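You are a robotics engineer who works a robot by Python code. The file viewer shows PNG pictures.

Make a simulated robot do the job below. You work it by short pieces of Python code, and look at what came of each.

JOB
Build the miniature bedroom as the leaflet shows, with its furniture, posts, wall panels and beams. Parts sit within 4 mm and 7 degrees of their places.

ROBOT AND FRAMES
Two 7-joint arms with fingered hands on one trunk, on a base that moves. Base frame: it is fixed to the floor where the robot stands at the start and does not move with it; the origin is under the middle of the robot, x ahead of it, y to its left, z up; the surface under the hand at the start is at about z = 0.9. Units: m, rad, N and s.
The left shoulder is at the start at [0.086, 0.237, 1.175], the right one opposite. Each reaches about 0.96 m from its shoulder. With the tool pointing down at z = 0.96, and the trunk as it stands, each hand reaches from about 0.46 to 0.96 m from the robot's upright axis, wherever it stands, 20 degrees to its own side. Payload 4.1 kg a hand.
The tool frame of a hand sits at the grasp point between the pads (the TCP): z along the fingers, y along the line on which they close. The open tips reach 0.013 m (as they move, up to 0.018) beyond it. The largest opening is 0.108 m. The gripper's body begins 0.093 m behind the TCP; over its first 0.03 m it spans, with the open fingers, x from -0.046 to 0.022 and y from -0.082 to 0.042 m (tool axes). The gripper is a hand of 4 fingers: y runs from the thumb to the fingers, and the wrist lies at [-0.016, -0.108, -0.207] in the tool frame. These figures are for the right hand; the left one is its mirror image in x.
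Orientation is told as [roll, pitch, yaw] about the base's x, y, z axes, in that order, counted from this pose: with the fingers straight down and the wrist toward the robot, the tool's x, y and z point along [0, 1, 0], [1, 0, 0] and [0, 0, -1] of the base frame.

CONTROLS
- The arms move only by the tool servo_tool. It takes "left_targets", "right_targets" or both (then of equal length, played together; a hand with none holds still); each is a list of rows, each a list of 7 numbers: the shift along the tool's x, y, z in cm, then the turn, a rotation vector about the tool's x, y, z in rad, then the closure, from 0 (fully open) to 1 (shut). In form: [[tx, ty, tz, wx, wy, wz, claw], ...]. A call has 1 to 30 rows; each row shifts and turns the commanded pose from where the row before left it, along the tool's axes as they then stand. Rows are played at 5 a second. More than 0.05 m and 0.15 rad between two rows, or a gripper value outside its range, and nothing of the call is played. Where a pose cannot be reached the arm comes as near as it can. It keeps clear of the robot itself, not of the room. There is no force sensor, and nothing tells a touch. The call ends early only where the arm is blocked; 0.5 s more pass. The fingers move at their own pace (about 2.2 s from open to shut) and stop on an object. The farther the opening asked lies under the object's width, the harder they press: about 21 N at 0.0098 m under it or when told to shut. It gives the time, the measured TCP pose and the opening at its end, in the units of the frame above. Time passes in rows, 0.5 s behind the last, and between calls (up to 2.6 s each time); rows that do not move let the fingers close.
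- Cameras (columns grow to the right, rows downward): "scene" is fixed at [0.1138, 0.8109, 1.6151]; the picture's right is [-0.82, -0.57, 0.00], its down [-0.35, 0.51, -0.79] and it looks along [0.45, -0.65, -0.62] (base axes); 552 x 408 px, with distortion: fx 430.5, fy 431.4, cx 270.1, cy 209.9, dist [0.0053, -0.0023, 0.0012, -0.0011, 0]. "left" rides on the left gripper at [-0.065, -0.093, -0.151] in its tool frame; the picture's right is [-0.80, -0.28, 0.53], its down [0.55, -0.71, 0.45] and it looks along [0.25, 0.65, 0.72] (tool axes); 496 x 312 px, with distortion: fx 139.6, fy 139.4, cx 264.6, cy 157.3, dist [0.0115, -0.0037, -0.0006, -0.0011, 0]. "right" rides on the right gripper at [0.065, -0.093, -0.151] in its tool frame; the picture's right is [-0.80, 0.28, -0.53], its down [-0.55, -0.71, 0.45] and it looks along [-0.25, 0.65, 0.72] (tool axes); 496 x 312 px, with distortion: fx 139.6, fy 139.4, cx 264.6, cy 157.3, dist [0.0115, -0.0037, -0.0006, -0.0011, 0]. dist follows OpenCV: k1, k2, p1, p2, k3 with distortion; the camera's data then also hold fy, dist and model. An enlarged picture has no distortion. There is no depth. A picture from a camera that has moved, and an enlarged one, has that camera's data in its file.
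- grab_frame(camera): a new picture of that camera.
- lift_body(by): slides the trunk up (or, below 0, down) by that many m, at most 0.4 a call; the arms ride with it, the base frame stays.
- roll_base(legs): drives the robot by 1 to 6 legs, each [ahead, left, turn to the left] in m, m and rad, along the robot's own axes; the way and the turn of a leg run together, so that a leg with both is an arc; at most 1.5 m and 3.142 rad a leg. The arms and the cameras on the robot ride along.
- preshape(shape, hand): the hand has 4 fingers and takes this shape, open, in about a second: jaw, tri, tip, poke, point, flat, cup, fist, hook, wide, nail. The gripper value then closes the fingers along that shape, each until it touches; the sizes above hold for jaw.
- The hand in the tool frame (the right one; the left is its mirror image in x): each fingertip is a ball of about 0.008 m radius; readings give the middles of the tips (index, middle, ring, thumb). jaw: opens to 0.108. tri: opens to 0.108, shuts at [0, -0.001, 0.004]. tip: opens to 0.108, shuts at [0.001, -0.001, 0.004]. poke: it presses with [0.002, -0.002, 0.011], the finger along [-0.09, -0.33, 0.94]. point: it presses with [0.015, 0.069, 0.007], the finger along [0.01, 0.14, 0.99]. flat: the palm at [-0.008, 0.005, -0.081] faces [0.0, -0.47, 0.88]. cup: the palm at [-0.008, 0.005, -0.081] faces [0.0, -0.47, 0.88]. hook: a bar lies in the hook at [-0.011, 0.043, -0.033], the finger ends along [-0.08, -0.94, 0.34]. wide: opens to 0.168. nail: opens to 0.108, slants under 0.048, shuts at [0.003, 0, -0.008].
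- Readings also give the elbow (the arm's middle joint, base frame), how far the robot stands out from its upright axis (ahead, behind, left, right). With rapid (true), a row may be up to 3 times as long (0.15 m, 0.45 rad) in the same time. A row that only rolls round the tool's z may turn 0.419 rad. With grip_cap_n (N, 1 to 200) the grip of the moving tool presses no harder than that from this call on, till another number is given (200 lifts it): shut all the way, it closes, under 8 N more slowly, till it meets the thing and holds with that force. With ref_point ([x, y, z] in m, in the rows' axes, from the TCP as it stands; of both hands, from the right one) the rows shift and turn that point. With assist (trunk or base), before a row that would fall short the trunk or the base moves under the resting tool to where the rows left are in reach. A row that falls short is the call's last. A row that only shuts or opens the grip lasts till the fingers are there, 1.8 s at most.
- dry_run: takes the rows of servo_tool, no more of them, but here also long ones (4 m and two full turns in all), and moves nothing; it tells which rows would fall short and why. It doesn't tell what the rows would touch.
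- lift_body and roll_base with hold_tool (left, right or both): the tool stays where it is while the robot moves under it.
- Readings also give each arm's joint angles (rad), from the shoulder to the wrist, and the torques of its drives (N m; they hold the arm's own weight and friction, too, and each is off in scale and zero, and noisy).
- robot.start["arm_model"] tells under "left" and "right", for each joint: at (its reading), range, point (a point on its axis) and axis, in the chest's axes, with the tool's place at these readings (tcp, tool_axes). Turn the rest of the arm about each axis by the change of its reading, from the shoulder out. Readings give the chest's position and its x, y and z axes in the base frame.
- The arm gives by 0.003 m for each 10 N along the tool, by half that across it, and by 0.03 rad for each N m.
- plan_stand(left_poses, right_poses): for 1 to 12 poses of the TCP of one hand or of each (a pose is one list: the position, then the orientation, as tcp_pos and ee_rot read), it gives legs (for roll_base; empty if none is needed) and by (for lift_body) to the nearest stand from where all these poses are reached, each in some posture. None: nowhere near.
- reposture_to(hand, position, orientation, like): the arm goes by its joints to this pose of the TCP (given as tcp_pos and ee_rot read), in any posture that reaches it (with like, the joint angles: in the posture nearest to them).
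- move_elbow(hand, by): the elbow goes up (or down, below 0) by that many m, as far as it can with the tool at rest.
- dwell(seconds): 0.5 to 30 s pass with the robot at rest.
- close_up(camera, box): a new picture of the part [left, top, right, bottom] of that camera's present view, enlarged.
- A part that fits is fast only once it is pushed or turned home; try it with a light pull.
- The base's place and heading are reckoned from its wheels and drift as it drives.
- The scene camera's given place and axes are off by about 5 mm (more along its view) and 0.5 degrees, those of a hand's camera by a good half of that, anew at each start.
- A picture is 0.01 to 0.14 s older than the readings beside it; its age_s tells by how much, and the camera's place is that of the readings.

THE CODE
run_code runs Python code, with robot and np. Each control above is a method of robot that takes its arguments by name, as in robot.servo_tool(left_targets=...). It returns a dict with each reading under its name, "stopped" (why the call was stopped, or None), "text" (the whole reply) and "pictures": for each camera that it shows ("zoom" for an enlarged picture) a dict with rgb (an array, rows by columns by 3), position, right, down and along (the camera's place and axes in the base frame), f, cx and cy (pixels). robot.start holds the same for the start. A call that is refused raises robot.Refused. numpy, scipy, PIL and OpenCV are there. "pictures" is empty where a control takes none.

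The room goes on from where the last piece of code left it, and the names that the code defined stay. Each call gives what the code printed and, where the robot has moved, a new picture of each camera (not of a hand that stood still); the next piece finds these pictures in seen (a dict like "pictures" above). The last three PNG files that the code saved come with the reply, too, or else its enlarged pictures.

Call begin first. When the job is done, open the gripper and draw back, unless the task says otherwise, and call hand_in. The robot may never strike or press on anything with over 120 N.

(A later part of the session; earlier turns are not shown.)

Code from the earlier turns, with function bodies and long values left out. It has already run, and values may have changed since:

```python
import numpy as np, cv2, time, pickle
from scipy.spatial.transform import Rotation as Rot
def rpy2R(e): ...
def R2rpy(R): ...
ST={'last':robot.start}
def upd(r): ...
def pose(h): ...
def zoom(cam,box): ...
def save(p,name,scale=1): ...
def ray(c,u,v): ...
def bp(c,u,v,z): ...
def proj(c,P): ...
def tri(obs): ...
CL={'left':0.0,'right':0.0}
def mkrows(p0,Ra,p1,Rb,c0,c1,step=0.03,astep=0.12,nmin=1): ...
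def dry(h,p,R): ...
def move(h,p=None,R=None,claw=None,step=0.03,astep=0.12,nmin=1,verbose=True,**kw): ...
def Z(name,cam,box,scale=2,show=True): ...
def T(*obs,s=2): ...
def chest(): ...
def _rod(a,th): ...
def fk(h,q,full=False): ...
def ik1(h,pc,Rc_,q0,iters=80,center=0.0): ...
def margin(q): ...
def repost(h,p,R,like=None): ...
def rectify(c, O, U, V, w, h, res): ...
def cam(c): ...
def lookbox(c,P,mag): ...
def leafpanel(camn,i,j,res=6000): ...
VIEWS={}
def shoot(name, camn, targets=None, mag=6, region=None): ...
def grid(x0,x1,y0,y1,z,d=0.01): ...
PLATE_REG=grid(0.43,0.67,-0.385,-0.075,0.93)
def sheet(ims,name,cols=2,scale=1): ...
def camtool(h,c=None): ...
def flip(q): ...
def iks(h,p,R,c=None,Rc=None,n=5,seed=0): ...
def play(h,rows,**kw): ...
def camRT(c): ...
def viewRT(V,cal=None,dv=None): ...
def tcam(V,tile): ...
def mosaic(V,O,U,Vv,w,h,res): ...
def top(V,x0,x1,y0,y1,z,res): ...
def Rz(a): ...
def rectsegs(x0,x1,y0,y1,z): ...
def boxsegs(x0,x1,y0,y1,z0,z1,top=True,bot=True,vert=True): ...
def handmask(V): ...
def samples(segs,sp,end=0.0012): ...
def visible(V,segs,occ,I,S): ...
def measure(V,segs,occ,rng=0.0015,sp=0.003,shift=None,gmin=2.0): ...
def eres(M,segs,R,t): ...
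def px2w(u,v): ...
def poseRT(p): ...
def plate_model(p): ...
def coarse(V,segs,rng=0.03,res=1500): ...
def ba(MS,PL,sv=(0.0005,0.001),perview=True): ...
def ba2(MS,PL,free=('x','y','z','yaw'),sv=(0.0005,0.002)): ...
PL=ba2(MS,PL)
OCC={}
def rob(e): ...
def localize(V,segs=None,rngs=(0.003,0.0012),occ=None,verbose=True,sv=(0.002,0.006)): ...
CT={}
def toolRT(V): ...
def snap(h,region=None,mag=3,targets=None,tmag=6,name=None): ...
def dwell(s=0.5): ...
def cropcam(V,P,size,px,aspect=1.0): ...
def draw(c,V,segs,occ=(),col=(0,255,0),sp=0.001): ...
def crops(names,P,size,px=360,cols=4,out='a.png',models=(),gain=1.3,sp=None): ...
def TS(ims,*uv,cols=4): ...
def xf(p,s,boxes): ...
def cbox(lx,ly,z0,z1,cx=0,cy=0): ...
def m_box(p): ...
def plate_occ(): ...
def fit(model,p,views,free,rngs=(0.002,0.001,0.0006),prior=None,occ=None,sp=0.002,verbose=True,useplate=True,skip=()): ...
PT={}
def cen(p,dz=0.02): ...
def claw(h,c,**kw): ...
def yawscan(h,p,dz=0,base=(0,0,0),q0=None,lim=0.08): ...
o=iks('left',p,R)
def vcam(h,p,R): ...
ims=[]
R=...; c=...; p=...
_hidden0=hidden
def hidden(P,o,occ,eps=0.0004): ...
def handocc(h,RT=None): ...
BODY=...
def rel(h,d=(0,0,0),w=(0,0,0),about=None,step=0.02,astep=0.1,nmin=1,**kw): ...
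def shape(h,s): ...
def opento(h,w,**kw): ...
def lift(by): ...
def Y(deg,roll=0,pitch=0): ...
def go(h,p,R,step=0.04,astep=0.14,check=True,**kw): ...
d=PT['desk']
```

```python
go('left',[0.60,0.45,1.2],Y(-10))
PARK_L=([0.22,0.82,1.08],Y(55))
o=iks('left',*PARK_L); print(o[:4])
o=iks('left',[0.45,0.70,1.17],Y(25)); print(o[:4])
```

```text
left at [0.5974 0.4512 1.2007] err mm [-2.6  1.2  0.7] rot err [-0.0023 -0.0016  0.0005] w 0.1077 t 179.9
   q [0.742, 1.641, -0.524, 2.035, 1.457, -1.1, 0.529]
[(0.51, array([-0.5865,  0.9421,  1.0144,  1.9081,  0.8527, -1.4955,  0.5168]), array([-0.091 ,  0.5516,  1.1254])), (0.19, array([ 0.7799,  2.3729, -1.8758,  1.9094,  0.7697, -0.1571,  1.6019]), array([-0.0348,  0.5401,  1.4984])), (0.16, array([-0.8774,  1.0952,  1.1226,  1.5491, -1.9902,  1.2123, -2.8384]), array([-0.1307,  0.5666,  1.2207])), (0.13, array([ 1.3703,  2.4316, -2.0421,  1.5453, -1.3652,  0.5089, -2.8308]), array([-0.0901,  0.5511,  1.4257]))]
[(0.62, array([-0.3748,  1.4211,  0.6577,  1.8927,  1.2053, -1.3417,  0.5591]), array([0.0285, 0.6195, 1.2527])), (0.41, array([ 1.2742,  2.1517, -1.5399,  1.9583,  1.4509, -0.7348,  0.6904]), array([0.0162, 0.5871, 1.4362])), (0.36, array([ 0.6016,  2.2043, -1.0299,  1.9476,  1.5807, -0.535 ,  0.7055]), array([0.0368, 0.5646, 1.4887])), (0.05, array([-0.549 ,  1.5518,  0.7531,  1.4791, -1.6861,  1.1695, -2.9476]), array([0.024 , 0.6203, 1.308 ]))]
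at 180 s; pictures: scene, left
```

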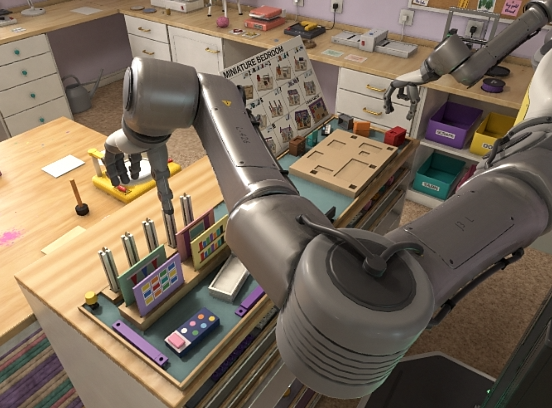

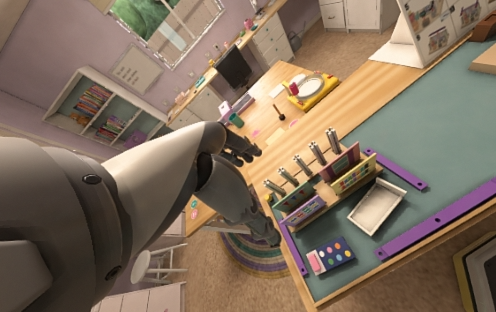

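```python
def here(h,targets=None,mag=3,verbose=True,tmag=6):
    dwell(0.5); V=snap(h,PLATE_REG,mag,targets,tmag); V['poly']=BODY[h]; V['occ']=[handocc(h)]
    localize(V,occ=V['occ']+ST.get('held_occ',[]),verbose=verbose); R,t=toolRT(V); V['occ']=[handocc(h,(R,t))]; ST[h+'_V']=V; ST[h+'_RT']=(R,t)
    if verbose: print('true',t,'rpy deg',np.degrees(R2rpy(R)),'read-true',(pose(h)[0]-t)*1000)
    return R,t
def goto_true(h,p,R,RT=None,step=0.02,**kw):
    Rt,t=RT or ST[h+'_RT']; r=play(h,mkrows(t,Rt,np.array(p,float),R,CL[h],CL[h],step,0.1),**kw); ST[h+'_RT']=(R,np.array(p,float)); return r
def scene(targets,mag=6):
    V=snap('scene',None,mag,targets,mag); ST['scene_V']=V; return V
d=PT['desk']; Rg=Y(np.degrees(d['yaw'])+90); G=np.array([d['x'],d['y'],d['z']+d['h']-0.0038+0.0035])
print(G)
here('right'); goto_true('right',G+[0,0,0.02],Rg)
here('right'); goto_true('right',G,Rg,step=0.007)
here('right',[cen(d)]); S=scene([cen(d)]); print(ST['last']['right_joint angles'],ST['last']['right_fingertips'])
crops([ST['right_V'],S],cen(d,0.03),0.12,500,2,models=[m_box(d)]);
```

```text
[ 0.4632 -0.4254  0.956 ]
loc n 671 med 0.089 inl 0.85 dv [-0.7566  0.2976 -0.9958  0.1239 -1.6315 -3.0942]
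true [ 0.4639 -0.4221  1.0211] rpy deg [  0.0833   0.2102 -14.8823] read-true [ 1.3463  0.6508 -0.2688]
loc n 593 med 0.082 inl 0.88 dv [-1.224   0.4162 -0.0427  0.0422 -0.5432 -0.8477]
true [ 0.4636 -0.4259  0.9764] rpy deg [ -0.2884  -0.0121 -15.4496] read-true [ 0.7705  0.9491 -1.2056]
loc n 562 med 0.071 inl 0.87 dv [-1.6647 -0.2659  0.6963 -1.0709 -1.0306  0.7389]
true [ 0.4638 -0.4246  0.955 ] rpy deg [  0.0999  -0.3072 -14.9307] read-true [0.6017 0.4885 0.3173]
[0.946, 1.721, -1.768, 2.372, 0.152, -0.862, 1.899] [[0.0089, 0.034, 0.0039], [-0.0102, 0.0341, 0.0037], [-0.0275, -0.0081, -0.0585], [-0.0036, -0.034, 0.0028]]
at 184 s; pictures: scene, right, a.png
```

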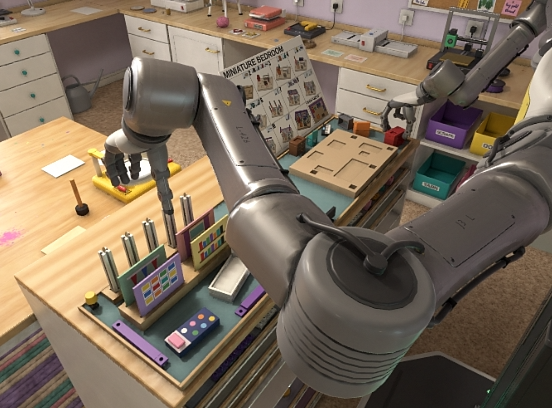

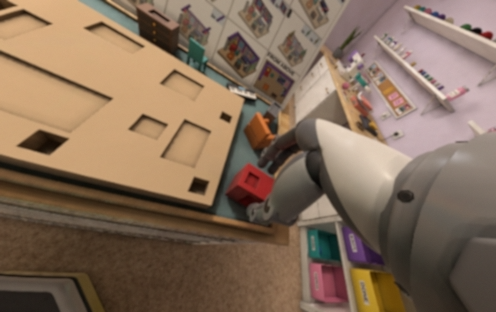

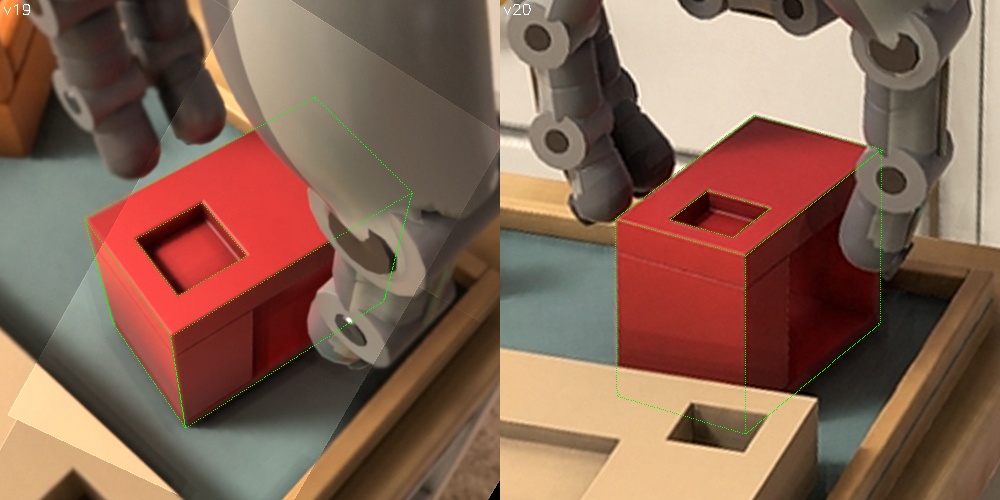

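```python
def grip(h,f=5,n=2):
    r=claw(h,1.0,grip_cap_n=f)
    for i in range(n):
        w=r[h+'_gripper_width']; r=play(h,[[0,0,0,0,0,0,1.0]]*4)
        if abs(r[h+'_gripper_width']-w)<0.0015: break
    print('grip w',r[h+'_gripper_width'],(np.array(r[h+'_fingertips'])*1000).round(1).tolist()); return r
def p_from(R,t,p):
    q=dict(p); yaw=np.arctan2(R[1,0]-R[0,1],R[0,0]+R[1,1]); w=Rot.from_matrix(R@Rz(-yaw)).as_rotvec()
    q.update(x=t[0],y=t[1],z=t[2],yaw=yaw+w[2],rx=w[0],ry=w[1]); return q
HELD={}
def attach(h,name,model):
    R,t=ST[h+'_RT']; Rp,tp=poseRT(PT[name]); HELD[h]=dict(name=name,model=model,R=R.T@Rp,t=R.T@(tp-t))
def track(h,show=True,rngs=(0.002,0.001,0.0006),size=0.11,extra=(),usescene=True,dz=0.02,free='x y z yaw rx ry',targets=None,verbose=True,prior=None,out='a.png',px=480):
    H=HELD[h]; name=H['name']; model=H['model']
    R,t=ST[h+'_RT']; p=p_from(R@H['R'],t+R@H['t'],PT[name]); ST['held_occ']=model(p)[1]
    Rp,tp=poseRT(p); tg=[tp+Rp@np.array(x) for x in (targets or [[0,0,dz]])]
    R,t=here(h,tg,verbose=False); ST['held_occ']=[]
    p=p_from(R@H['R'],t+R@H['t'],PT[name]); views=[ST[h+'_V']]+([scene(tg)] if usescene else [])
    for c in extra:
        V=snap(c,PLATE_REG,4,tg); V['poly']=BODY[c]; localize(V,occ=ST[h+'_V']['occ']+[handocc(c)]+model(p)[1],verbose=False); views.append(V)
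    pr={k:(p[k],0.002 if k in 'xyz' else 0.03) for k in free.split()}; pr.update(prior or {})
    p=fit(model,p,views,free.split(),rngs,occ=ST[h+'_V']['occ'],prior=pr,verbose=verbose,skip=(name,))
    PT[name]=p; t_old=H['t']; attach(h,name,model); ST['views']=views
    if verbose: print('  in-hand t',HELD[h]['t']*1000,'change',(HELD[h]['t']-t_old)*1000)
    if show: crops(views,cen(p,dz),size,px,len(views),out=out,models=[model(p)])
    return p
attach('right','desk',m_box)
grip('right',5)
track('right',out='a.png')
rel('right',[0,0,0.035],step=0.008); ST['right_RT']=(ST['right_RT'][0],ST['right_RT'][1]+[0,0,0.035])
track('right',out='b.png')
```

```text
grip w 0.034 [[10.1, 23.2, 4.3], [-9.5, 23.4, 4.2], [-26.7, -5.6, -69.7], [-2.4, -26.2, 3.0]]
147:0.05 151:0.15
  x=462.59(0.13) y=-425.69(0.10) z=908.42(0.11) yaw=-104.35(0.14) rx=-0.25(0.12) ry=0.49(0.15)
  in-hand t [-1.422  -1.1297 46.4751] change [-0.3571 -0.5279 -0.0209]
147:0.04 184:0.13
  x=462.99(0.10) y=-427.04(0.09) z=943.66(0.10) yaw=-104.32(0.12) rx=-0.91(0.11) ry=0.55(0.13)
  in-hand t [-1.9238 -0.8489 46.7647] change [-0.5019  0.2809  0.2896]
at 189 s; pictures: scene, right, a.png, b.png
```

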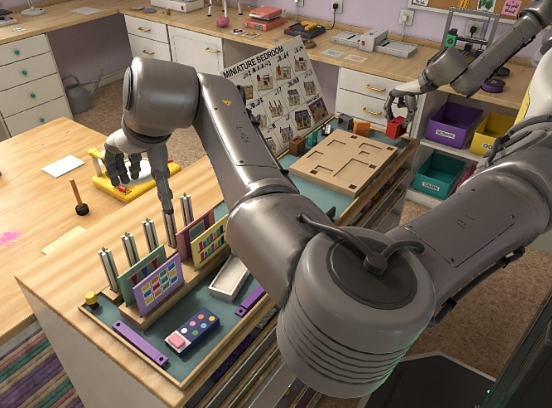

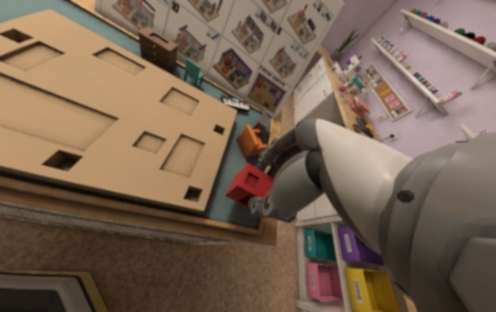

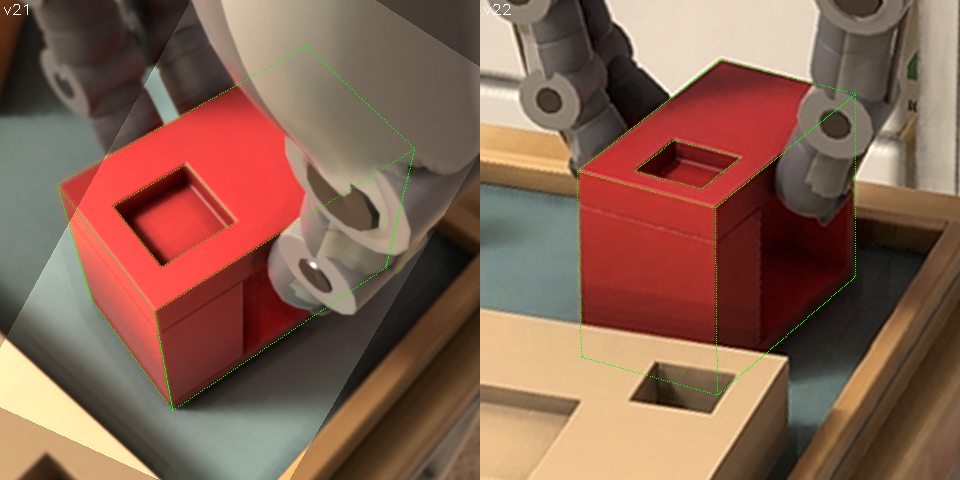

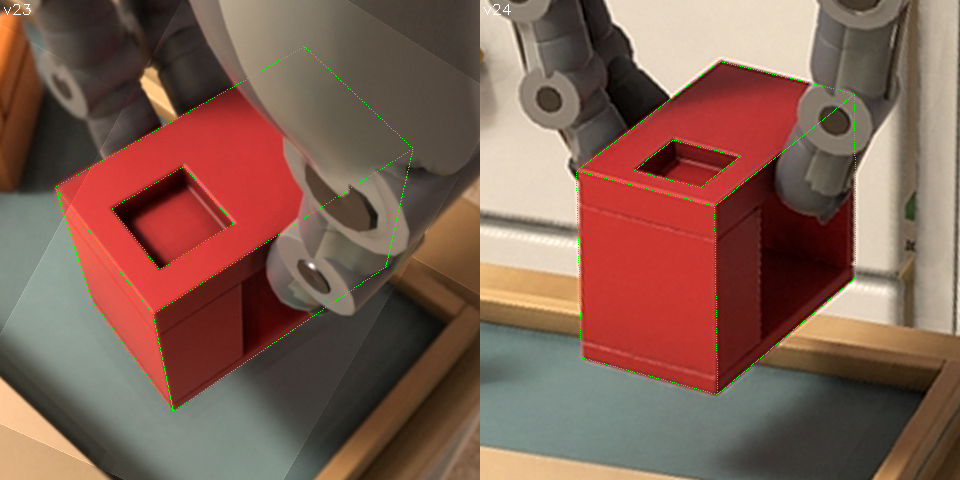

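```python
def ptarget(k,dz=0,off=(0,0),dyaw=0):
    R,t=poseRT(PL); return R@Rz(dyaw),t+R@np.array([PL[k+'_x']+off[0],PL[k+'_y']+off[1],dz])
def toolfor(h,RT):
    H=HELD[h]; R=RT[0]@H['R'].T; return RT[1]-R@H['t'],R
def perr(name,RT):
    R,t=poseRT(PT[name]); e=RT[0].T@(t-RT[1])*1000; w=np.degrees(Rot.from_matrix(RT[0].T@R).as_rotvec())
    print('  ERR mm',e.round(2),'deg',w.round(2)); return e,w
def carry(h,RT,**kw):
    p,R=toolfor(h,RT); go(h,p,R,**kw); ST[h+'_RT']=(R,p)
def put(h,RT,step=0.005,gain=1.0):
    p,R=toolfor(h,RT); R0_,t0=ST[h+'_RT']
    if gain!=1: p=t0+(p-t0)*gain; R=Rot.from_rotvec(Rot.from_matrix(R@R0_.T).as_rotvec()*gain).as_matrix()@R0_
    goto_true(h,p,R,step=step)
carry('right',ptarget('desk',0.025),step=0.02,astep=0.12)
track('right',show=False); perr('desk',ptarget('desk'))
put('right',ptarget('desk',0.003))
track('right',show=False); perr('desk',ptarget('desk'))
put('right',ptarget('desk',0.0015))
track('right'); perr('desk',ptarget('desk'))
```

```text
right at [ 0.504  -0.3227  1.0024] err mm [ 1.7268  0.2913 -0.7653] rot err [ 0.0033 -0.0032  0.0008] w 0.0338 t 192.7
   q [1.484, 1.506, -1.768, 2.028, 2.327, -0.737, -1.183]
141:0.12 174:0.16
  x=506.89(0.07) y=-322.79(0.14) z=956.50(0.08) yaw=-2.49(0.17) rx=-0.68(0.22) ry=-0.26(0.12)
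  in-hand t [-2.0351 -1.9905 46.2268] change [-0.1113 -1.1416 -0.5379]
  ERR mm [ 3.58  0.74 25.14] deg [-0.67 -0.29 -0.44]
145:0.10 177:0.16
  x=501.39(0.08) y=-325.10(0.15) z=934.00(0.09) yaw=-2.05(0.18) rx=-0.49(0.22) ry=0.23(0.13)
  in-hand t [-2.0051 -2.0837 46.5606] change [ 0.03   -0.0931  0.3338]
  ERR mm [-1.84 -1.77  2.63] deg [-0.5   0.21 -0.  ]
145:0.11 175:0.20
  x=502.84(0.09) y=-322.46(0.14) z=933.16(0.09) yaw=-2.08(0.18) rx=0.59(0.21) ry=0.02(0.14)
  in-hand t [-2.0359 -1.865  46.4133] change [-0.0308  0.2186 -0.1473]
  ERR mm [-0.48  0.91  1.79] deg [ 0.59  0.04 -0.03]
at 196 s; pictures: scene, right, a.png
```

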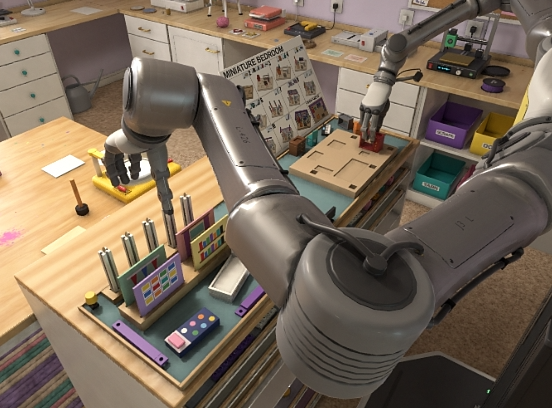

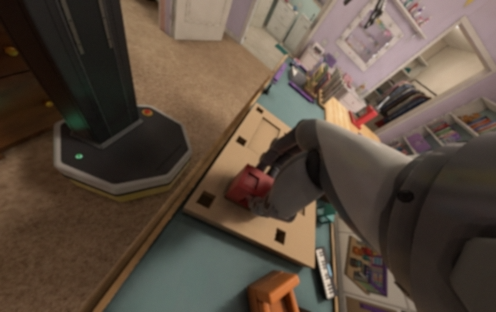

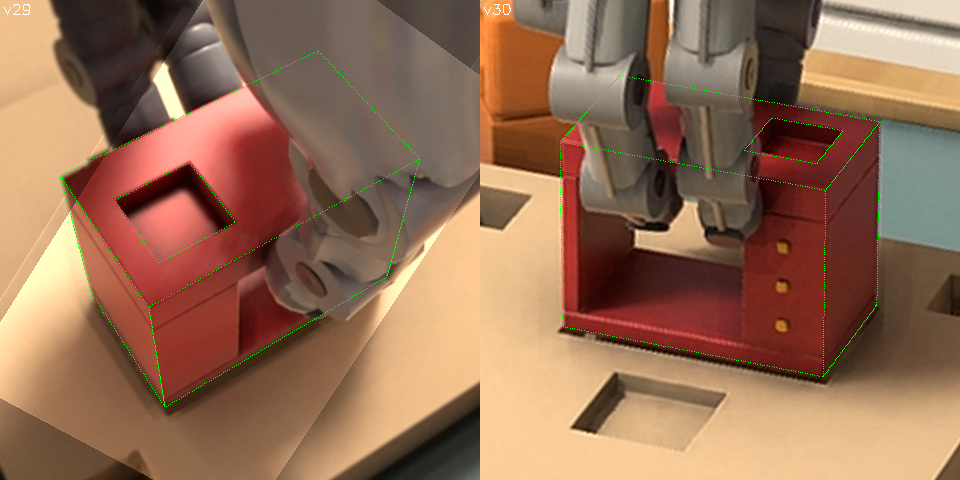

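```python
def align(h,RT,hover=0.0012,tol=0.35,atol=0.5,n=8,gain=0.8,ttol=1.0,**kw):
    name=HELD[h]['name']; tg=(RT[0],RT[1]+[0,0,hover])
    for i in range(n+1):
        R,t=poseRT(PT[name]); e=RT[0].T@(t-RT[1])*1000; w=np.degrees(Rot.from_matrix(RT[0].T@R).as_rotvec())
        if np.abs(e[:2]).max()<tol and abs(w[2])<atol and np.abs(w[:2]).max()<ttol and abs(e[2]-hover*1000)<1.2: print('aligned',i); return True
        if i==n: break
        put(h,tg,gain=gain if np.linalg.norm(e-[0,0,hover*1000])<3 else 1); track(h,show=False,verbose=False,**kw); perr(name,RT)
    return False
align('right',ptarget('desk'))
```

```text
ERR mm [-0.36 -0.2   1.38] deg [0.16 0.28 0.27]
  ERR mm [1.05 0.99 0.85] deg [ 0.07 -0.8   0.43]
  ERR mm [ 0.4  -0.43  1.23] deg [ 0.04 -0.91  0.05]
  ERR mm [0.22 0.52 0.23] deg [-0.01 -0.07  0.16]
  ERR mm [-0.45 -0.38  1.59] deg [0.55 0.16 0.07]
  ERR mm [0.34 0.31 0.41] deg [0.03 0.05 0.11]
aligned 6
at 203 s; pictures: scene, 734_zoom.png, 736_zoom.png, 739_zoom.png
```

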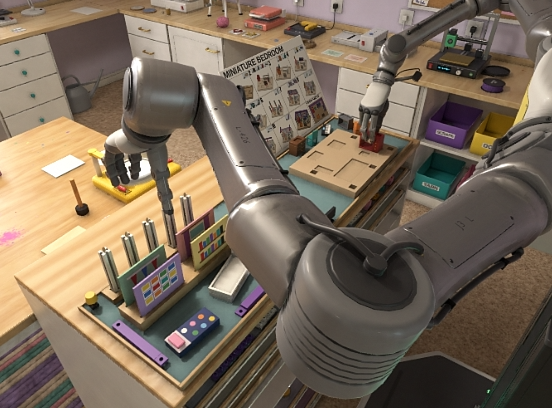

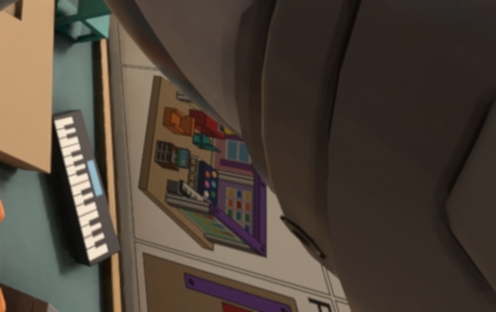

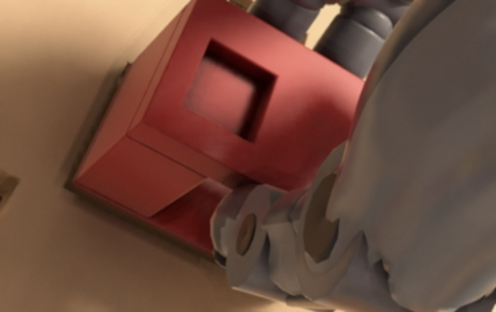

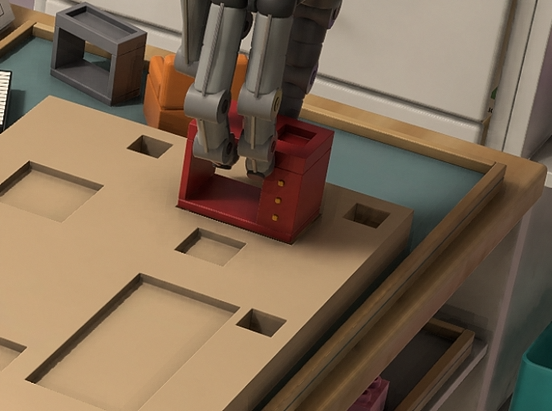

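```python
def down(h,dz,step=0.0015,dxy=(0,0)):
    R,t=ST[h+'_RT']; goto_true(h,t+[dxy[0],dxy[1],-dz],R,step=step)
down('right',0.003); track('right'); perr('desk',ptarget('desk'))
```

```text
111:0.11 128:0.20
  x=503.87(0.11) y=-323.86(0.23) z=929.22(0.12) yaw=-2.11(0.19) rx=-0.48(0.31) ry=-0.11(0.17)
  in-hand t [-2.6197 -2.5637 46.4402] change [ 0.0134 -0.7396 -0.5525]
  ERR mm [ 0.6  -0.44 -2.14] deg [-0.47 -0.13 -0.06]
at 205 s; pictures: scene, right, a.png
```

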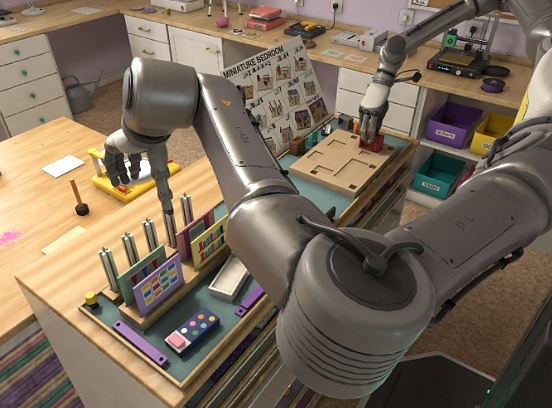

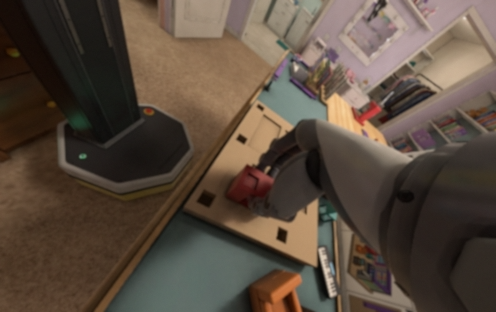

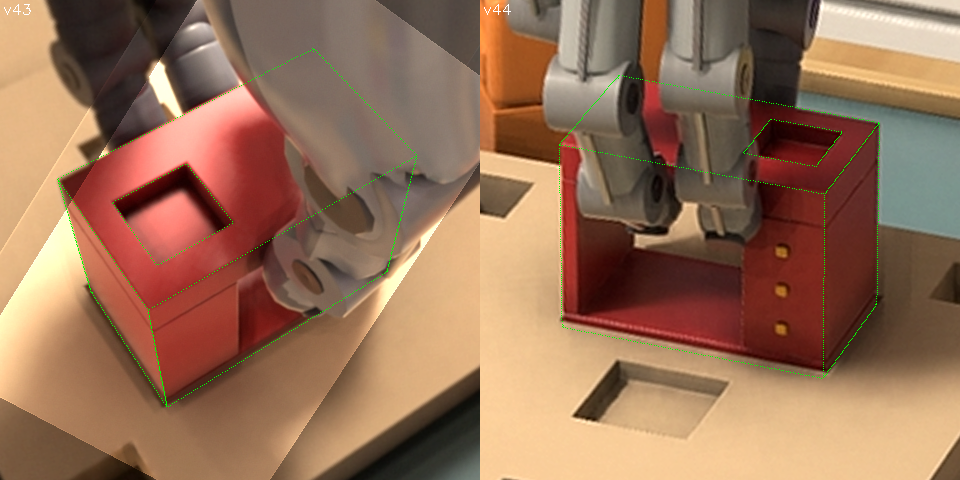

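```python
down('right',0.0035); track('right',show=False); perr('desk',ptarget('desk'))
down('right',0.0015); track('right'); perr('desk',ptarget('desk')); print(ST['last']['right_fingertips'],ST['last']['right_joint torques'])
```

```text
109:0.10 124:0.16
  x=503.88(0.11) y=-323.90(0.23) z=927.49(0.12) yaw=-2.15(0.19) rx=-0.62(0.32) ry=0.01(0.18)
  in-hand t [-2.3695 -2.7045 45.8291] change [ 0.2503 -0.1408 -0.6111]
  ERR mm [ 0.61 -0.49 -3.88] deg [-0.62 -0.01 -0.1 ]
111:0.10 125:0.18
  x=503.89(0.11) y=-323.90(0.23) z=927.47(0.12) yaw=-2.21(0.19) rx=-0.71(0.31) ry=0.07(0.18)
  in-hand t [-2.2499 -2.8393 45.1745] change [ 0.1195 -0.1348 -0.6546]
  ERR mm [ 0.62 -0.48 -3.9 ] deg [-0.71  0.05 -0.16]
[[0.0097, 0.022, 0.0041], [-0.0089, 0.0223, 0.0041], [-0.0275, -0.0049, -0.0696], [-0.0015, -0.0261, 0.0036]] [15.1, 6.1, 8.3, 1.39, -0.18, 0.08, -0.27]
at 207 s; pictures: scene, right, a.png
```

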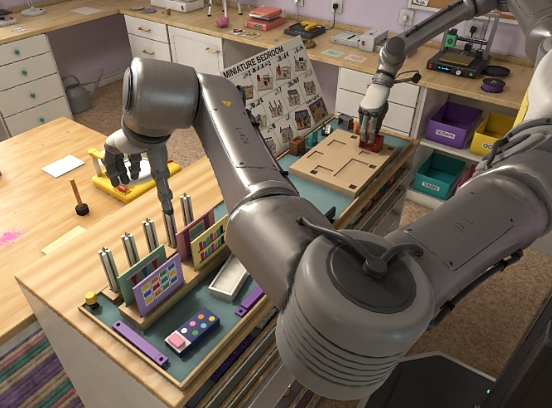

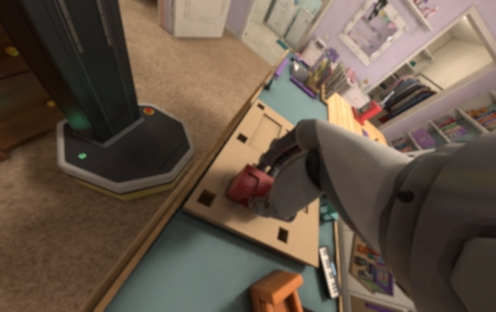

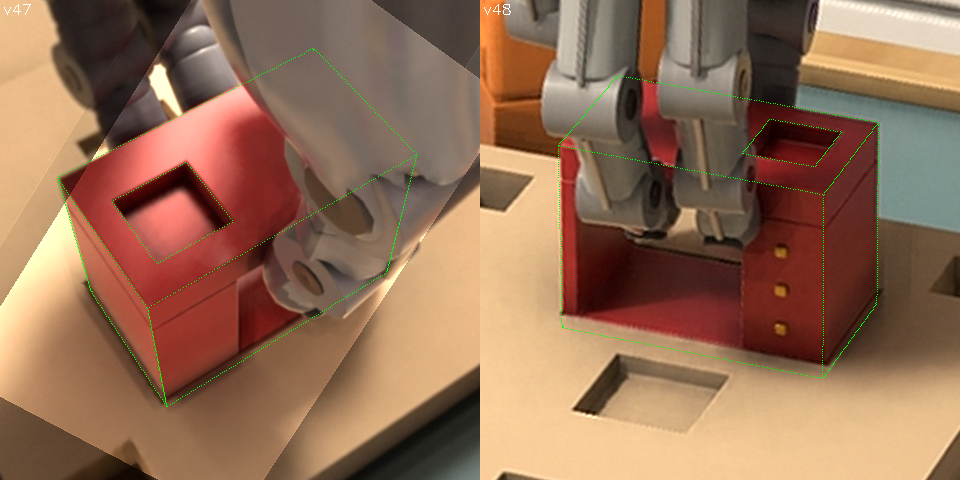

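```python
def release(h,w,up=0.06,unload=0.001):
    if unload: down(h,-unload)
    opento(h,w); R,t=ST[h+'_RT']; goto_true(h,t+[0,0,0.02],R,step=0.007); goto_true(h,t+[0,0,up],R,step=0.02)
    H=HELD.pop(h); OCC[H['name']]=H['model'](PT[H['name']])[1][0]
release('right',0.052,0.07)
def approach(h,G,Rg,w,hover=0.07,mid=0.02,show=None,size=0.12,fine=0.0008):
    G=np.array(G,float); go(h,G+[0,0,hover],Rg); opento(h,w)
    here(h,verbose=False); goto_true(h,G+[0,0,mid],Rg)
    R,t=here(h,verbose=False); print('mid err',(t-G)*1000)
    if np.linalg.norm((t-G)[:2])>0.002: goto_true(h,G+[0,0,mid],Rg); here(h,verbose=False)
    goto_true(h,G,Rg,step=0.006)
    for i in range(3):
        R,t=here(h,[G+[0,0,-0.015]],verbose=False); print('err',(t-G)*1000,np.degrees(Rot.from_matrix(R@Rg.T).as_rotvec()))
        if np.abs(t-G).max()<fine or i==2: break
        goto_true(h,t+(G-t)*0.8,Rg)
    if show is not None: crops([ST[h+'_V'],scene([G+[0,0,-0.01]])],G+[0,0,-0.01],size,480,2,models=show)
for k in('dresser','stand'): OCC[k]=m_box(PT[k])[1][0]
d=PT['stand']; Rg=Y(np.degrees(d['yaw'])+90); G=np.array([d['x'],d['y'],d['z']+d['h']-0.0035+0.0036])
approach('right',G,Rg,0.04,show=[m_box(d),m_box(PT['desk'])])
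```

```text
right at [ 0.6491 -0.4456  1.0197] err mm [-0.3537  0.5253  2.1892] rot err [ 0.0006 -0.0013 -0.0035] w 0.0514 t 212.7
   q [1.433, 1.335, -1.682, 1.342, 2.515, -0.977, -1.316]
mid err [-1.004  -0.3038 19.6402]
err [ 0.1972 -0.1101 -0.7563] [ 0.0546  0.039  -0.1746]
at 218 s; pictures: scene, right, a.png
```

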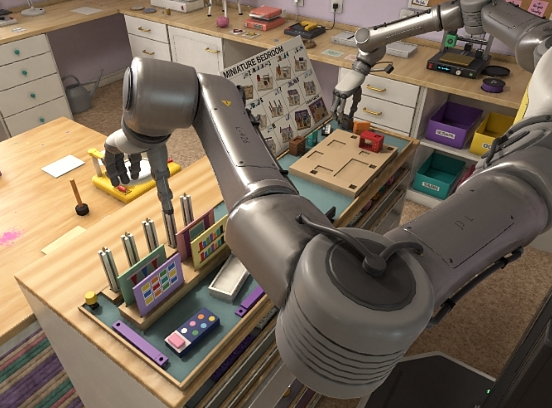

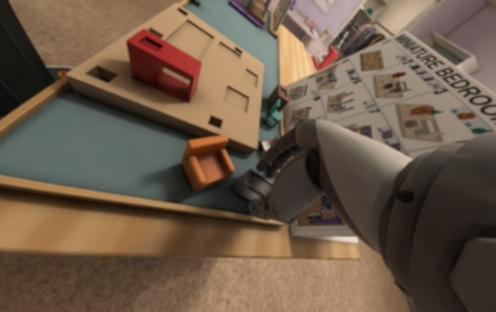

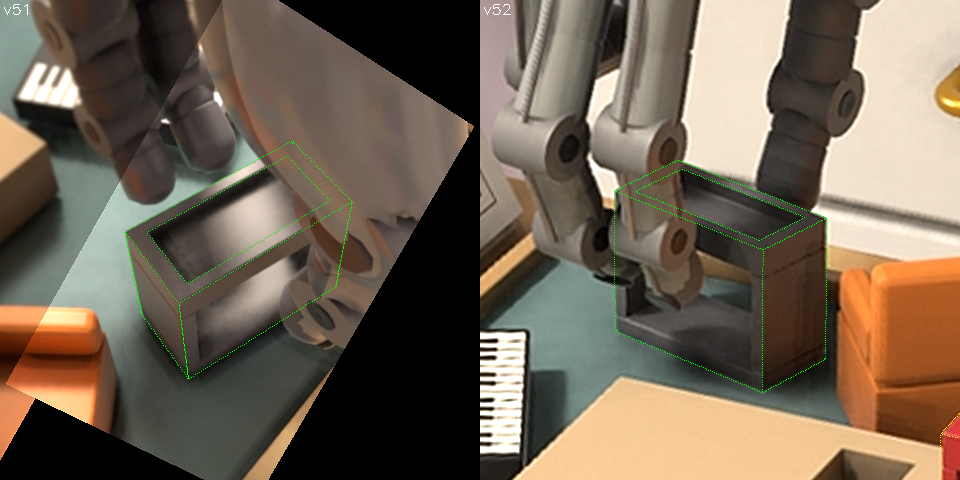

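```python
def up(h,dz,step=0.008):
    R,t=ST[h+'_RT']; goto_true(h,t+[0,0,dz],R,step=step)
def pick(h,name,model,f=4,dz=0.04,**kw):
    OCC.pop(name,None); attach(h,name,model); grip(h,f); up(h,0.008,0.004); up(h,dz-0.008); return track(h,**kw)
pick('right','stand',m_box,4,0.05)
```

```text
grip w 0.0201 [[9.9, 15.3, 4.2], [-8.5, 16.3, 3.5], [-26.8, -6.4, -67.2], [-0.8, -21.2, 2.4]]
76:0.19 125:0.28
  x=649.65(0.11) y=-448.53(0.15) z=957.91(0.10) yaw=-16.90(0.41) rx=-2.12(0.31) ry=-0.37(0.23)
  in-hand t [-0.2844 -2.9189 38.8085] change [-0.4696 -2.9325 -0.0578]
at 223 s; pictures: scene, right, a.png
```

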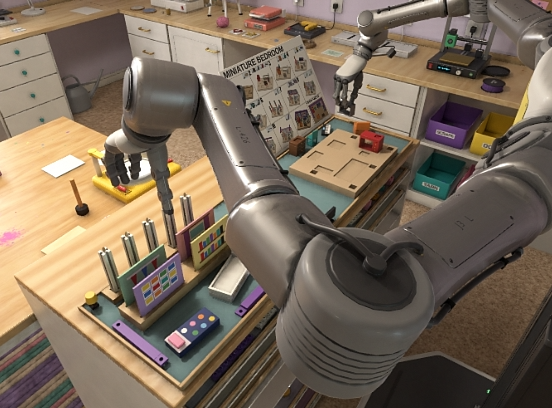

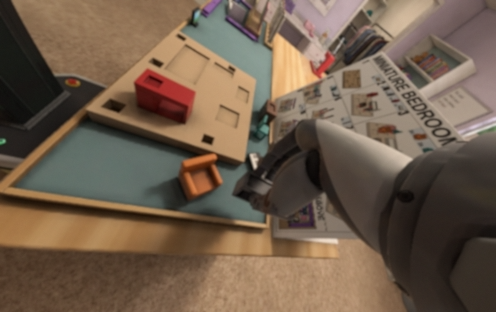

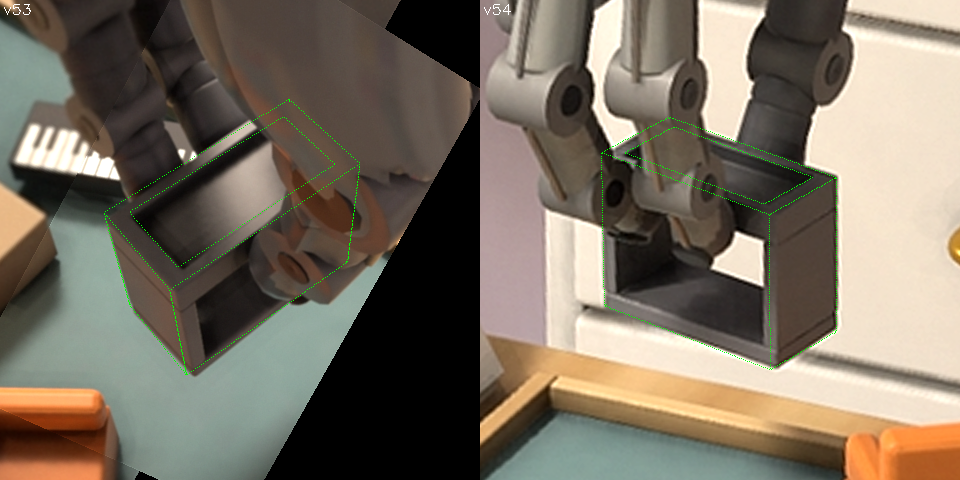

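```python
def score(model,p,views,occ,sp=0.002):
    segs,o=model(p); s=0
    for V in views:
        M=measure(V,segs,o+occ,0.0005,sp)
        if len(M):
            R,t=viewRT(V); e=eres(M,segs,R,t)*M[:,5]; f=max(t_['f'] for t_ in V['tiles']); w=1/(M[:,4]*f/(1.4 if V['cam']=='right' else 1))
            s+=np.sum(w*np.exp(-0.5*(e/0.00018)**2))
    return s
def mfit(model,p,views,free,n=8,sd=(0.001,0.02),occ=None,skip=(),prior=None,verbose=True,rngs=(0.002,0.001,0.0006),useplate=True,seed=0):
    rng=np.random.default_rng(seed); views=[VIEWS[v] if isinstance(v,str) else v for v in views]
    oc=[o for k,o in OCC.items() if k not in skip]+(occ or [])+([plate_occ()] if useplate else []); best=[]
    for i in range(n):
        q=dict(p)
        if i>1:
            for k in free:
                if k in('x','y','z'): q[k]+=rng.normal(0,sd[0])
                if k in('yaw','rx','ry'): q[k]+=rng.normal(0,sd[1])
        q=fit(model,q,views,free,rngs if i!=1 else (0.004,0.003)+tuple(rngs),prior,occ,0.003,False,useplate,skip); best.append((score(model,q,views,oc),q))
    best.sort(key=lambda b:-b[0])
    if verbose: print('  scores',[int(b[0]) for b in best])
    return fit(model,best[0][1],views,free,(0.0006,0.0006),prior,occ,0.0015,verbose,useplate,skip)
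def track(h,show=True,size=0.11,extra=(),usescene=True,dz=0.02,free='x y z yaw rx ry',targets=None,verbose=True,prior=None,out='a.png',px=480,n=6,sd=(0.001,0.02)):
    H=HELD[h]; name=H['name']; model=H['model']
    R,t=ST[h+'_RT']; p=p_from(R@H['R'],t+R@H['t'],PT[name]); ST['held_occ']=model(p)[1]
    Rp,tp=poseRT(p); tg=[tp+Rp@np.array(x) for x in (targets or H.get('targets') or [[0,0,dz]])]
    R,t=here(h,tg,verbose=False); ST['held_occ']=[]
    p=p_from(R@H['R'],t+R@H['t'],PT[name]); views=[ST[h+'_V']]+([scene(tg)] if usescene else [])
    oc=list(ST[h+'_V']['occ'])
    for c in extra:
        V=snap(c,PLATE_REG,4,tg); V['poly']=BODY[c]; oc.append(handocc(c)); localize(V,occ=oc+model(p)[1],verbose=False); views.append(V)
    pr={k:(p[k],0.002 if k in 'xyz' else 0.03) for k in free.split()}; pr.update(prior or {})
    p=mfit(model,p,views,free.split(),n,sd,occ=oc,prior=pr,verbose=verbose,skip=(name,))
    PT[name]=p; t_old=H['t']; R,t=ST[h+'_RT']; Rp,tp=poseRT(p); H.update(R=R.T@Rp,t=R.T@(tp-t)); ST['views']=views
    if verbose: print('  in-hand t',H['t']*1000,'change',(H['t']-t_old)*1000)
    if show: crops(views,tp+Rp@[0,0,dz],size,px,len(views),out=out,models=[model(p)])
    return p
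def m_stand(p):
    lx,ly,h=p['lx'],p['ly'],p['h']; s=boxsegs(*cbox(lx,ly,0,h))+rectsegs(*cbox(p['qlx'],p['qly'],0,0)[:4],h)
    a,z0,z1=lx/2-p['tw'],p['z0'],h-p['tt']
    for y in(-ly/2,ly/2): s+=[[[-a,y,z0],[-a,y,z1]],[[a,y,z0],[a,y,z1]],[[-a,y,z0],[a,y,z0]],[[-a,y,z1],[a,y,z1]]]
    return xf(p,s,[cbox(lx,ly,0,h)])
q=dict(PT['stand']); q.update(x=.64945,y=-.44613,z=.90789,yaw=np.radians(-18.75),rx=0,ry=0,tw=0.004,z0=0.0035,tt=0.007)
q=fit(m_stand,q,['L3','L5','L7','L8','R2','S1'],['tw','z0','tt']); PT['stand'].update({k:q[k] for k in('tw','z0','tt')}); HELD['right']['model']=m_stand
t=time.time(); track('right',n=10); print(time.time()-t)
```

```text
265:0.13 266:0.14 263:0.10 264:0.11 244:0.17 262:0.12
  tw=3.72(0.06) z0=4.15(0.10) tt=7.41(0.07)
  scores [351, 351, 351, 351, 351, 351, 350, 220, 146, 144]
186:0.10 224:0.17
  x=649.80(0.07) y=-448.98(0.09) z=957.85(0.06) yaw=-13.64(0.17) rx=-2.97(0.18) ry=-0.77(0.15)
  in-hand t [-0.663  -3.2853 38.816 ] change [-0.3785 -0.3664  0.0074]
16.271829843521118
at 224 s; pictures: scene, a.png
```

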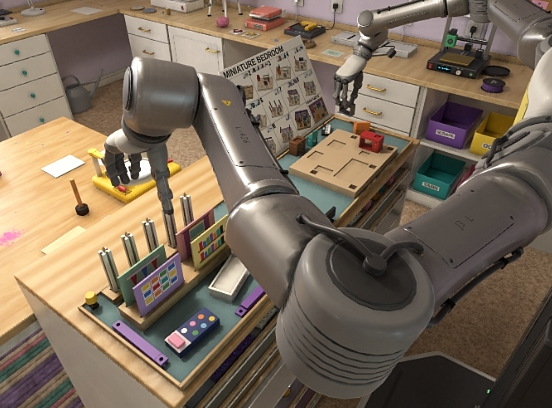

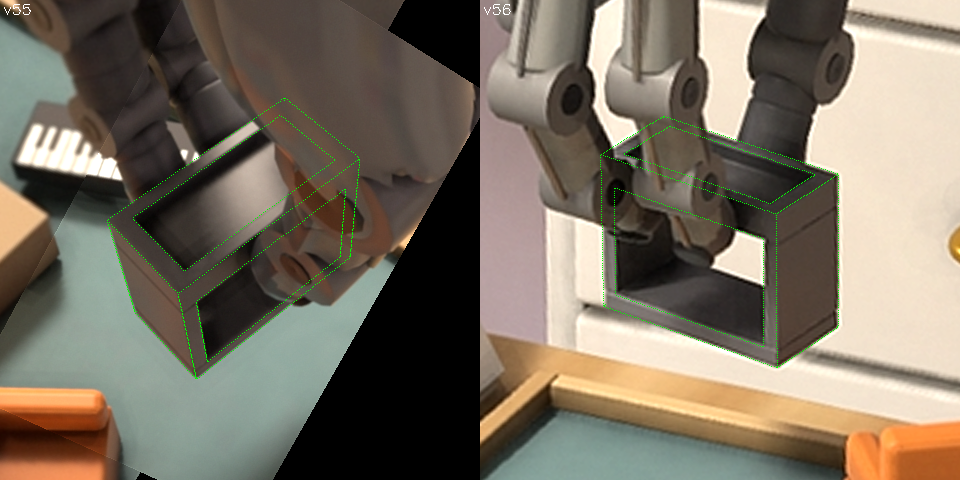

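```python
def sink(h,RT,depth=0.004,first=0.0025,tries=4,hover=0.001,tol=0.4,**kw):
    name=HELD[h]['name']
    for k in range(tries):
        align(h,RT,hover=hover,tol=tol,**kw)
        e,w=perr(name,RT); down(h,max(e[2],0)/1000+first*0.8,dxy=-(RT[0]@e)[:2]/1000*0.5); track(h,show=False,verbose=False,**{k:v for k,v in kw.items() if k in('extra','usescene')}); e,w=perr(name,RT)
        if e[2]<-0.9: print('entered'); return True
        print('on the rim'); 
    return False
def seat(h,RT,depth=0.004,extra_=0.0012,**kw):
    name=HELD[h]['name']; e,w=perr(name,RT); down(h,depth+e[2]/1000+extra_); track(h,**kw); return perr(name,RT)
T_=ptarget('stand')
up('right',0.02); carry('right',ptarget('stand',0.04),step=0.025,astep=0.1)
track('right',show=False,verbose=False); perr('stand',T_)
put('right',ptarget('stand',0.004)); track('right',show=False,verbose=False); perr('stand',T_)
if sink('right',T_): seat('right',T_)
else: track('right')
```

```text
right at [ 0.5638 -0.1309  1.0112] err mm [-3.1258  1.03    0.9154] rot err [ 0.003  -0.0021  0.0018] w 0.0184 t 228.2
   q [1.662, 1.098, -1.869, 2.021, 2.122, -0.429, -0.639]
  ERR mm [-0.79  3.08 40.44] deg [ 2.6  -0.24  0.78]
  ERR mm [ 0.18 -0.71  3.66] deg [-0.28  0.22 -0.16]
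  ERR mm [-0.66 -0.74  2.02] deg [-1.24  0.18 -0.19]
  ERR mm [0.61 0.17 0.99] deg [ 0.13 -0.26  0.09]
  ERR mm [-0.66  0.08  1.1 ] deg [-0.15  0.19  0.18]
  ERR mm [0.15 0.51 1.36] deg [ 0.09 -0.13  0.21]
  ERR mm [ 1.31 -0.79  0.29] deg [-0.63  0.07 -0.5 ]
  ERR mm [0.58 0.12 1.  ] deg [ 0.52 -0.09  0.18]
  ERR mm [-0.61  0.61  1.64] deg [-0.14  0.04  0.19]
  ERR mm [-0.26 -0.86  0.69] deg [-0.81  0.09  0.13]
  ERR mm [-0.26 -0.86  0.69] deg [-0.81  0.09  0.13]
  ERR mm [ 0.08 -0.45 -1.39] deg [-0.34  0.31  0.35]
entered
  ERR mm [ 0.08 -0.45 -1.39] deg [-0.34  0.31  0.35]
  scores [190, 190, 189, 189, 184, 123]
140:0.15 129:0.12
  x=565.60(0.14) y=-134.20(0.16) z=926.77(0.13) yaw=-2.27(0.27) rx=-1.26(0.26) ry=-0.06(0.28)
  in-hand t [-0.9017 -3.4666 38.7588] change [-0.4164 -0.5506 -0.5207]
  ERR mm [-0.5  -0.68 -4.59] deg [-1.25 -0.11 -0.22]
at 245 s; pictures: scene, right, a.png
```

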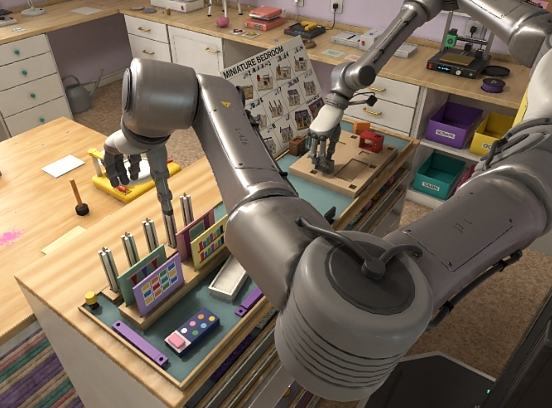

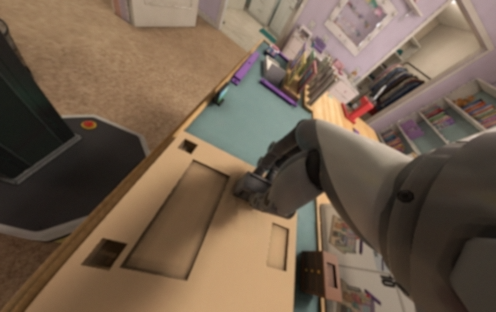

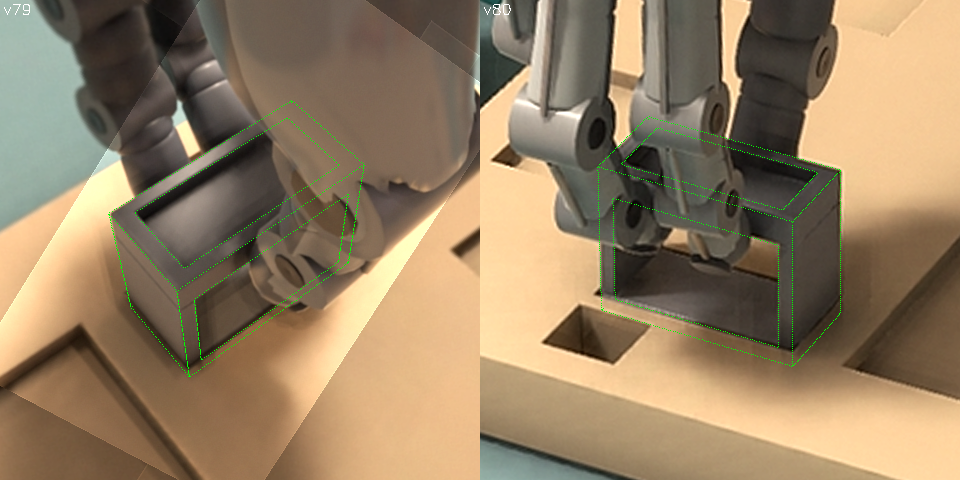

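```python
release('right',0.04,0.10)
d=PT['dresser']; Tp=ptarget('dresser')[1]
for dz in(-0.1,-0.05,0,0.12):
    c=np.array([0.002,0,1.17+dz])
    print(dz,[(o[0],o[1].round(2)) for o in iks('right',Tp+[0,0,0.04],Y(-92),c,np.eye(3),n=2)][:2],[(o[0]) for o in iks('right',Tp+[0,0,0.1],Y(-92),c,np.eye(3),n=2)][:1],[(o[0]) for o in iks('right',[d['x'],d['y'],0.95],Y(87),c,np.eye(3),n=2)][:1])
print(ST['last']['right_joint angles'])
```

```text
-0.1 [(0.3, array([ 2.06,  0.74, -2.03,  1.37, -1.31,  1.71, -0.74])), (0.27, array([ 2.2 ,  0.7 , -2.12,  1.77,  1.98, -1.56,  2.74]))] [0.35] [0.66]
-0.05 [(0.33, array([ 1.97,  0.72, -2.  ,  1.39, -1.37,  1.67, -0.68])), (0.2, array([ 2.13,  0.67, -2.14,  1.8 ,  1.93, -1.49,  2.8 ]))] [0.29] [0.73]
0 [(0.37, array([ 1.88,  0.7 , -1.98,  1.4 , -1.43,  1.64, -0.62])), (0.14, array([ 2.05,  0.64, -2.16,  1.8 ,  1.87, -1.43,  2.86]))] [0.33] [0.79]
0.12 [(0.42, array([ 1.64,  0.62, -1.91,  1.33, -1.59,  1.58, -0.54])), (0.03, array([ 1.86,  0.53, -2.22,  1.74,  1.74, -1.31,  2.97]))] [0.4] [0.91]
[1.768, 1.147, -1.85, 2.051, 2.162, -0.517, -0.581]
at 249 s; pictures: scene, right
```

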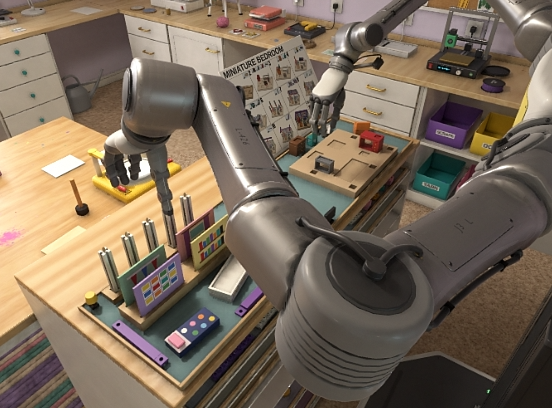

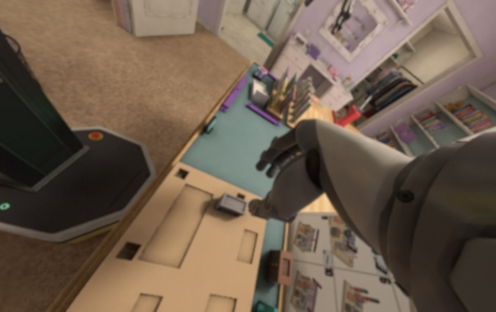

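```python
def drypath(h,wps):
    p0,Ra=pose(h); rows=[]; n=max(1,30//len(wps))
    for p,R in wps:
        rows+=mkrows(p0,Ra,np.array(p,float),R,CL[h],CL[h],10,10,nmin=n); p0,Ra=np.array(p,float),R
    return robot.dry_run(**{h+'_targets':rows})['text'].split('\n')[0]
r=upd(robot.lift_body(by=-0.15,hold_tool='both')); print(r['stopped'],r['chest position'],r['left_tcp_pos'],r['right_tcp_pos'])
Rg=Y(np.degrees(d['yaw'])-90); G=np.array([d['x']+0.0005,d['y']+0.001,d['z']+d['h']-0.007+0.0036])
print(drypath('right',[(G+[0,0,0.07],Rg),(G,Rg),(G+[-0.03,0,0.09],Rg),(Tp+[0,0,0.1],Y(0)),(Tp+[0,0,0.1],Y(-97)),(Tp+[0,0,0.035],Y(-97))]))
def m_chair(p):
    # local: faces -y, back at +y
    a=0.013; s=boxsegs(-a,a,-a,a,0,p['hs'],top=False)+[[[-a,-a,p['hs']],[a,-a,p['hs']]],[[-a,-a,p['hs']],[-a,a-0.004,p['hs']]],[[a,-a,p['hs']],[a,a-0.004,p['hs']]]]
    s+=boxsegs(-a,a,a-p['tb'],a,p['hs'],p['h'],bot=False)
    return xf(p,s,[cbox(.026,.026,0,p['hs']),(-a,a,a-p['tb'],a,0,p['h'])])
PT['chair']=mfit(m_chair,dict(x=0.6865,y=-0.277,z=0.908,yaw=np.radians(90-11.5),hs=0.0285,h=0.0535,tb=0.004),['L3','L4','L8','R2','R3','R4','R5','S1'],'x y z yaw hs h tb'.split(),n=3)
OCC['chair']=m_chair(PT['chair'])[1][0]
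approach('right',G,Rg,0.060,show=[m_box(d),m_chair(PT['chair'])])
```

```text
None [0.0039, 0.0021, 1.1395] [0.5975, 0.452, 1.2018] [0.5642, -0.1327, 1.0663]
every row is in reach
  scores [1073, 1073, 1073]
189:0.08 186:0.09 178:0.14 157:0.27 149:0.12 187:0.25 181:0.26 186:0.12
  x=686.38(0.03) y=-276.82(0.02) z=908.08(0.12) yaw=77.82(0.09) hs=28.19(0.13) h=53.51(0.13) tb=3.64(0.05)
right at [ 0.7019 -0.2083  1.017 ] err mm [ 0.8364 -0.8345 -1.9591] rot err [ 0.0063  0.0057 -0.0044] w 0.0383 t 254.1
   q [1.7, 1.038, -1.552, 1.356, 2.433, -1.134, -1.028]
mid err [-0.8596 -1.0227 19.7153]
err [-0.2819  0.9393  1.518 ] [-0.2056 -0.0027  0.3581]
err [ 0.7058 -0.0901  0.1546] [0.153  0.06   0.0045]
at 260 s; pictures: scene, right, a.png
```

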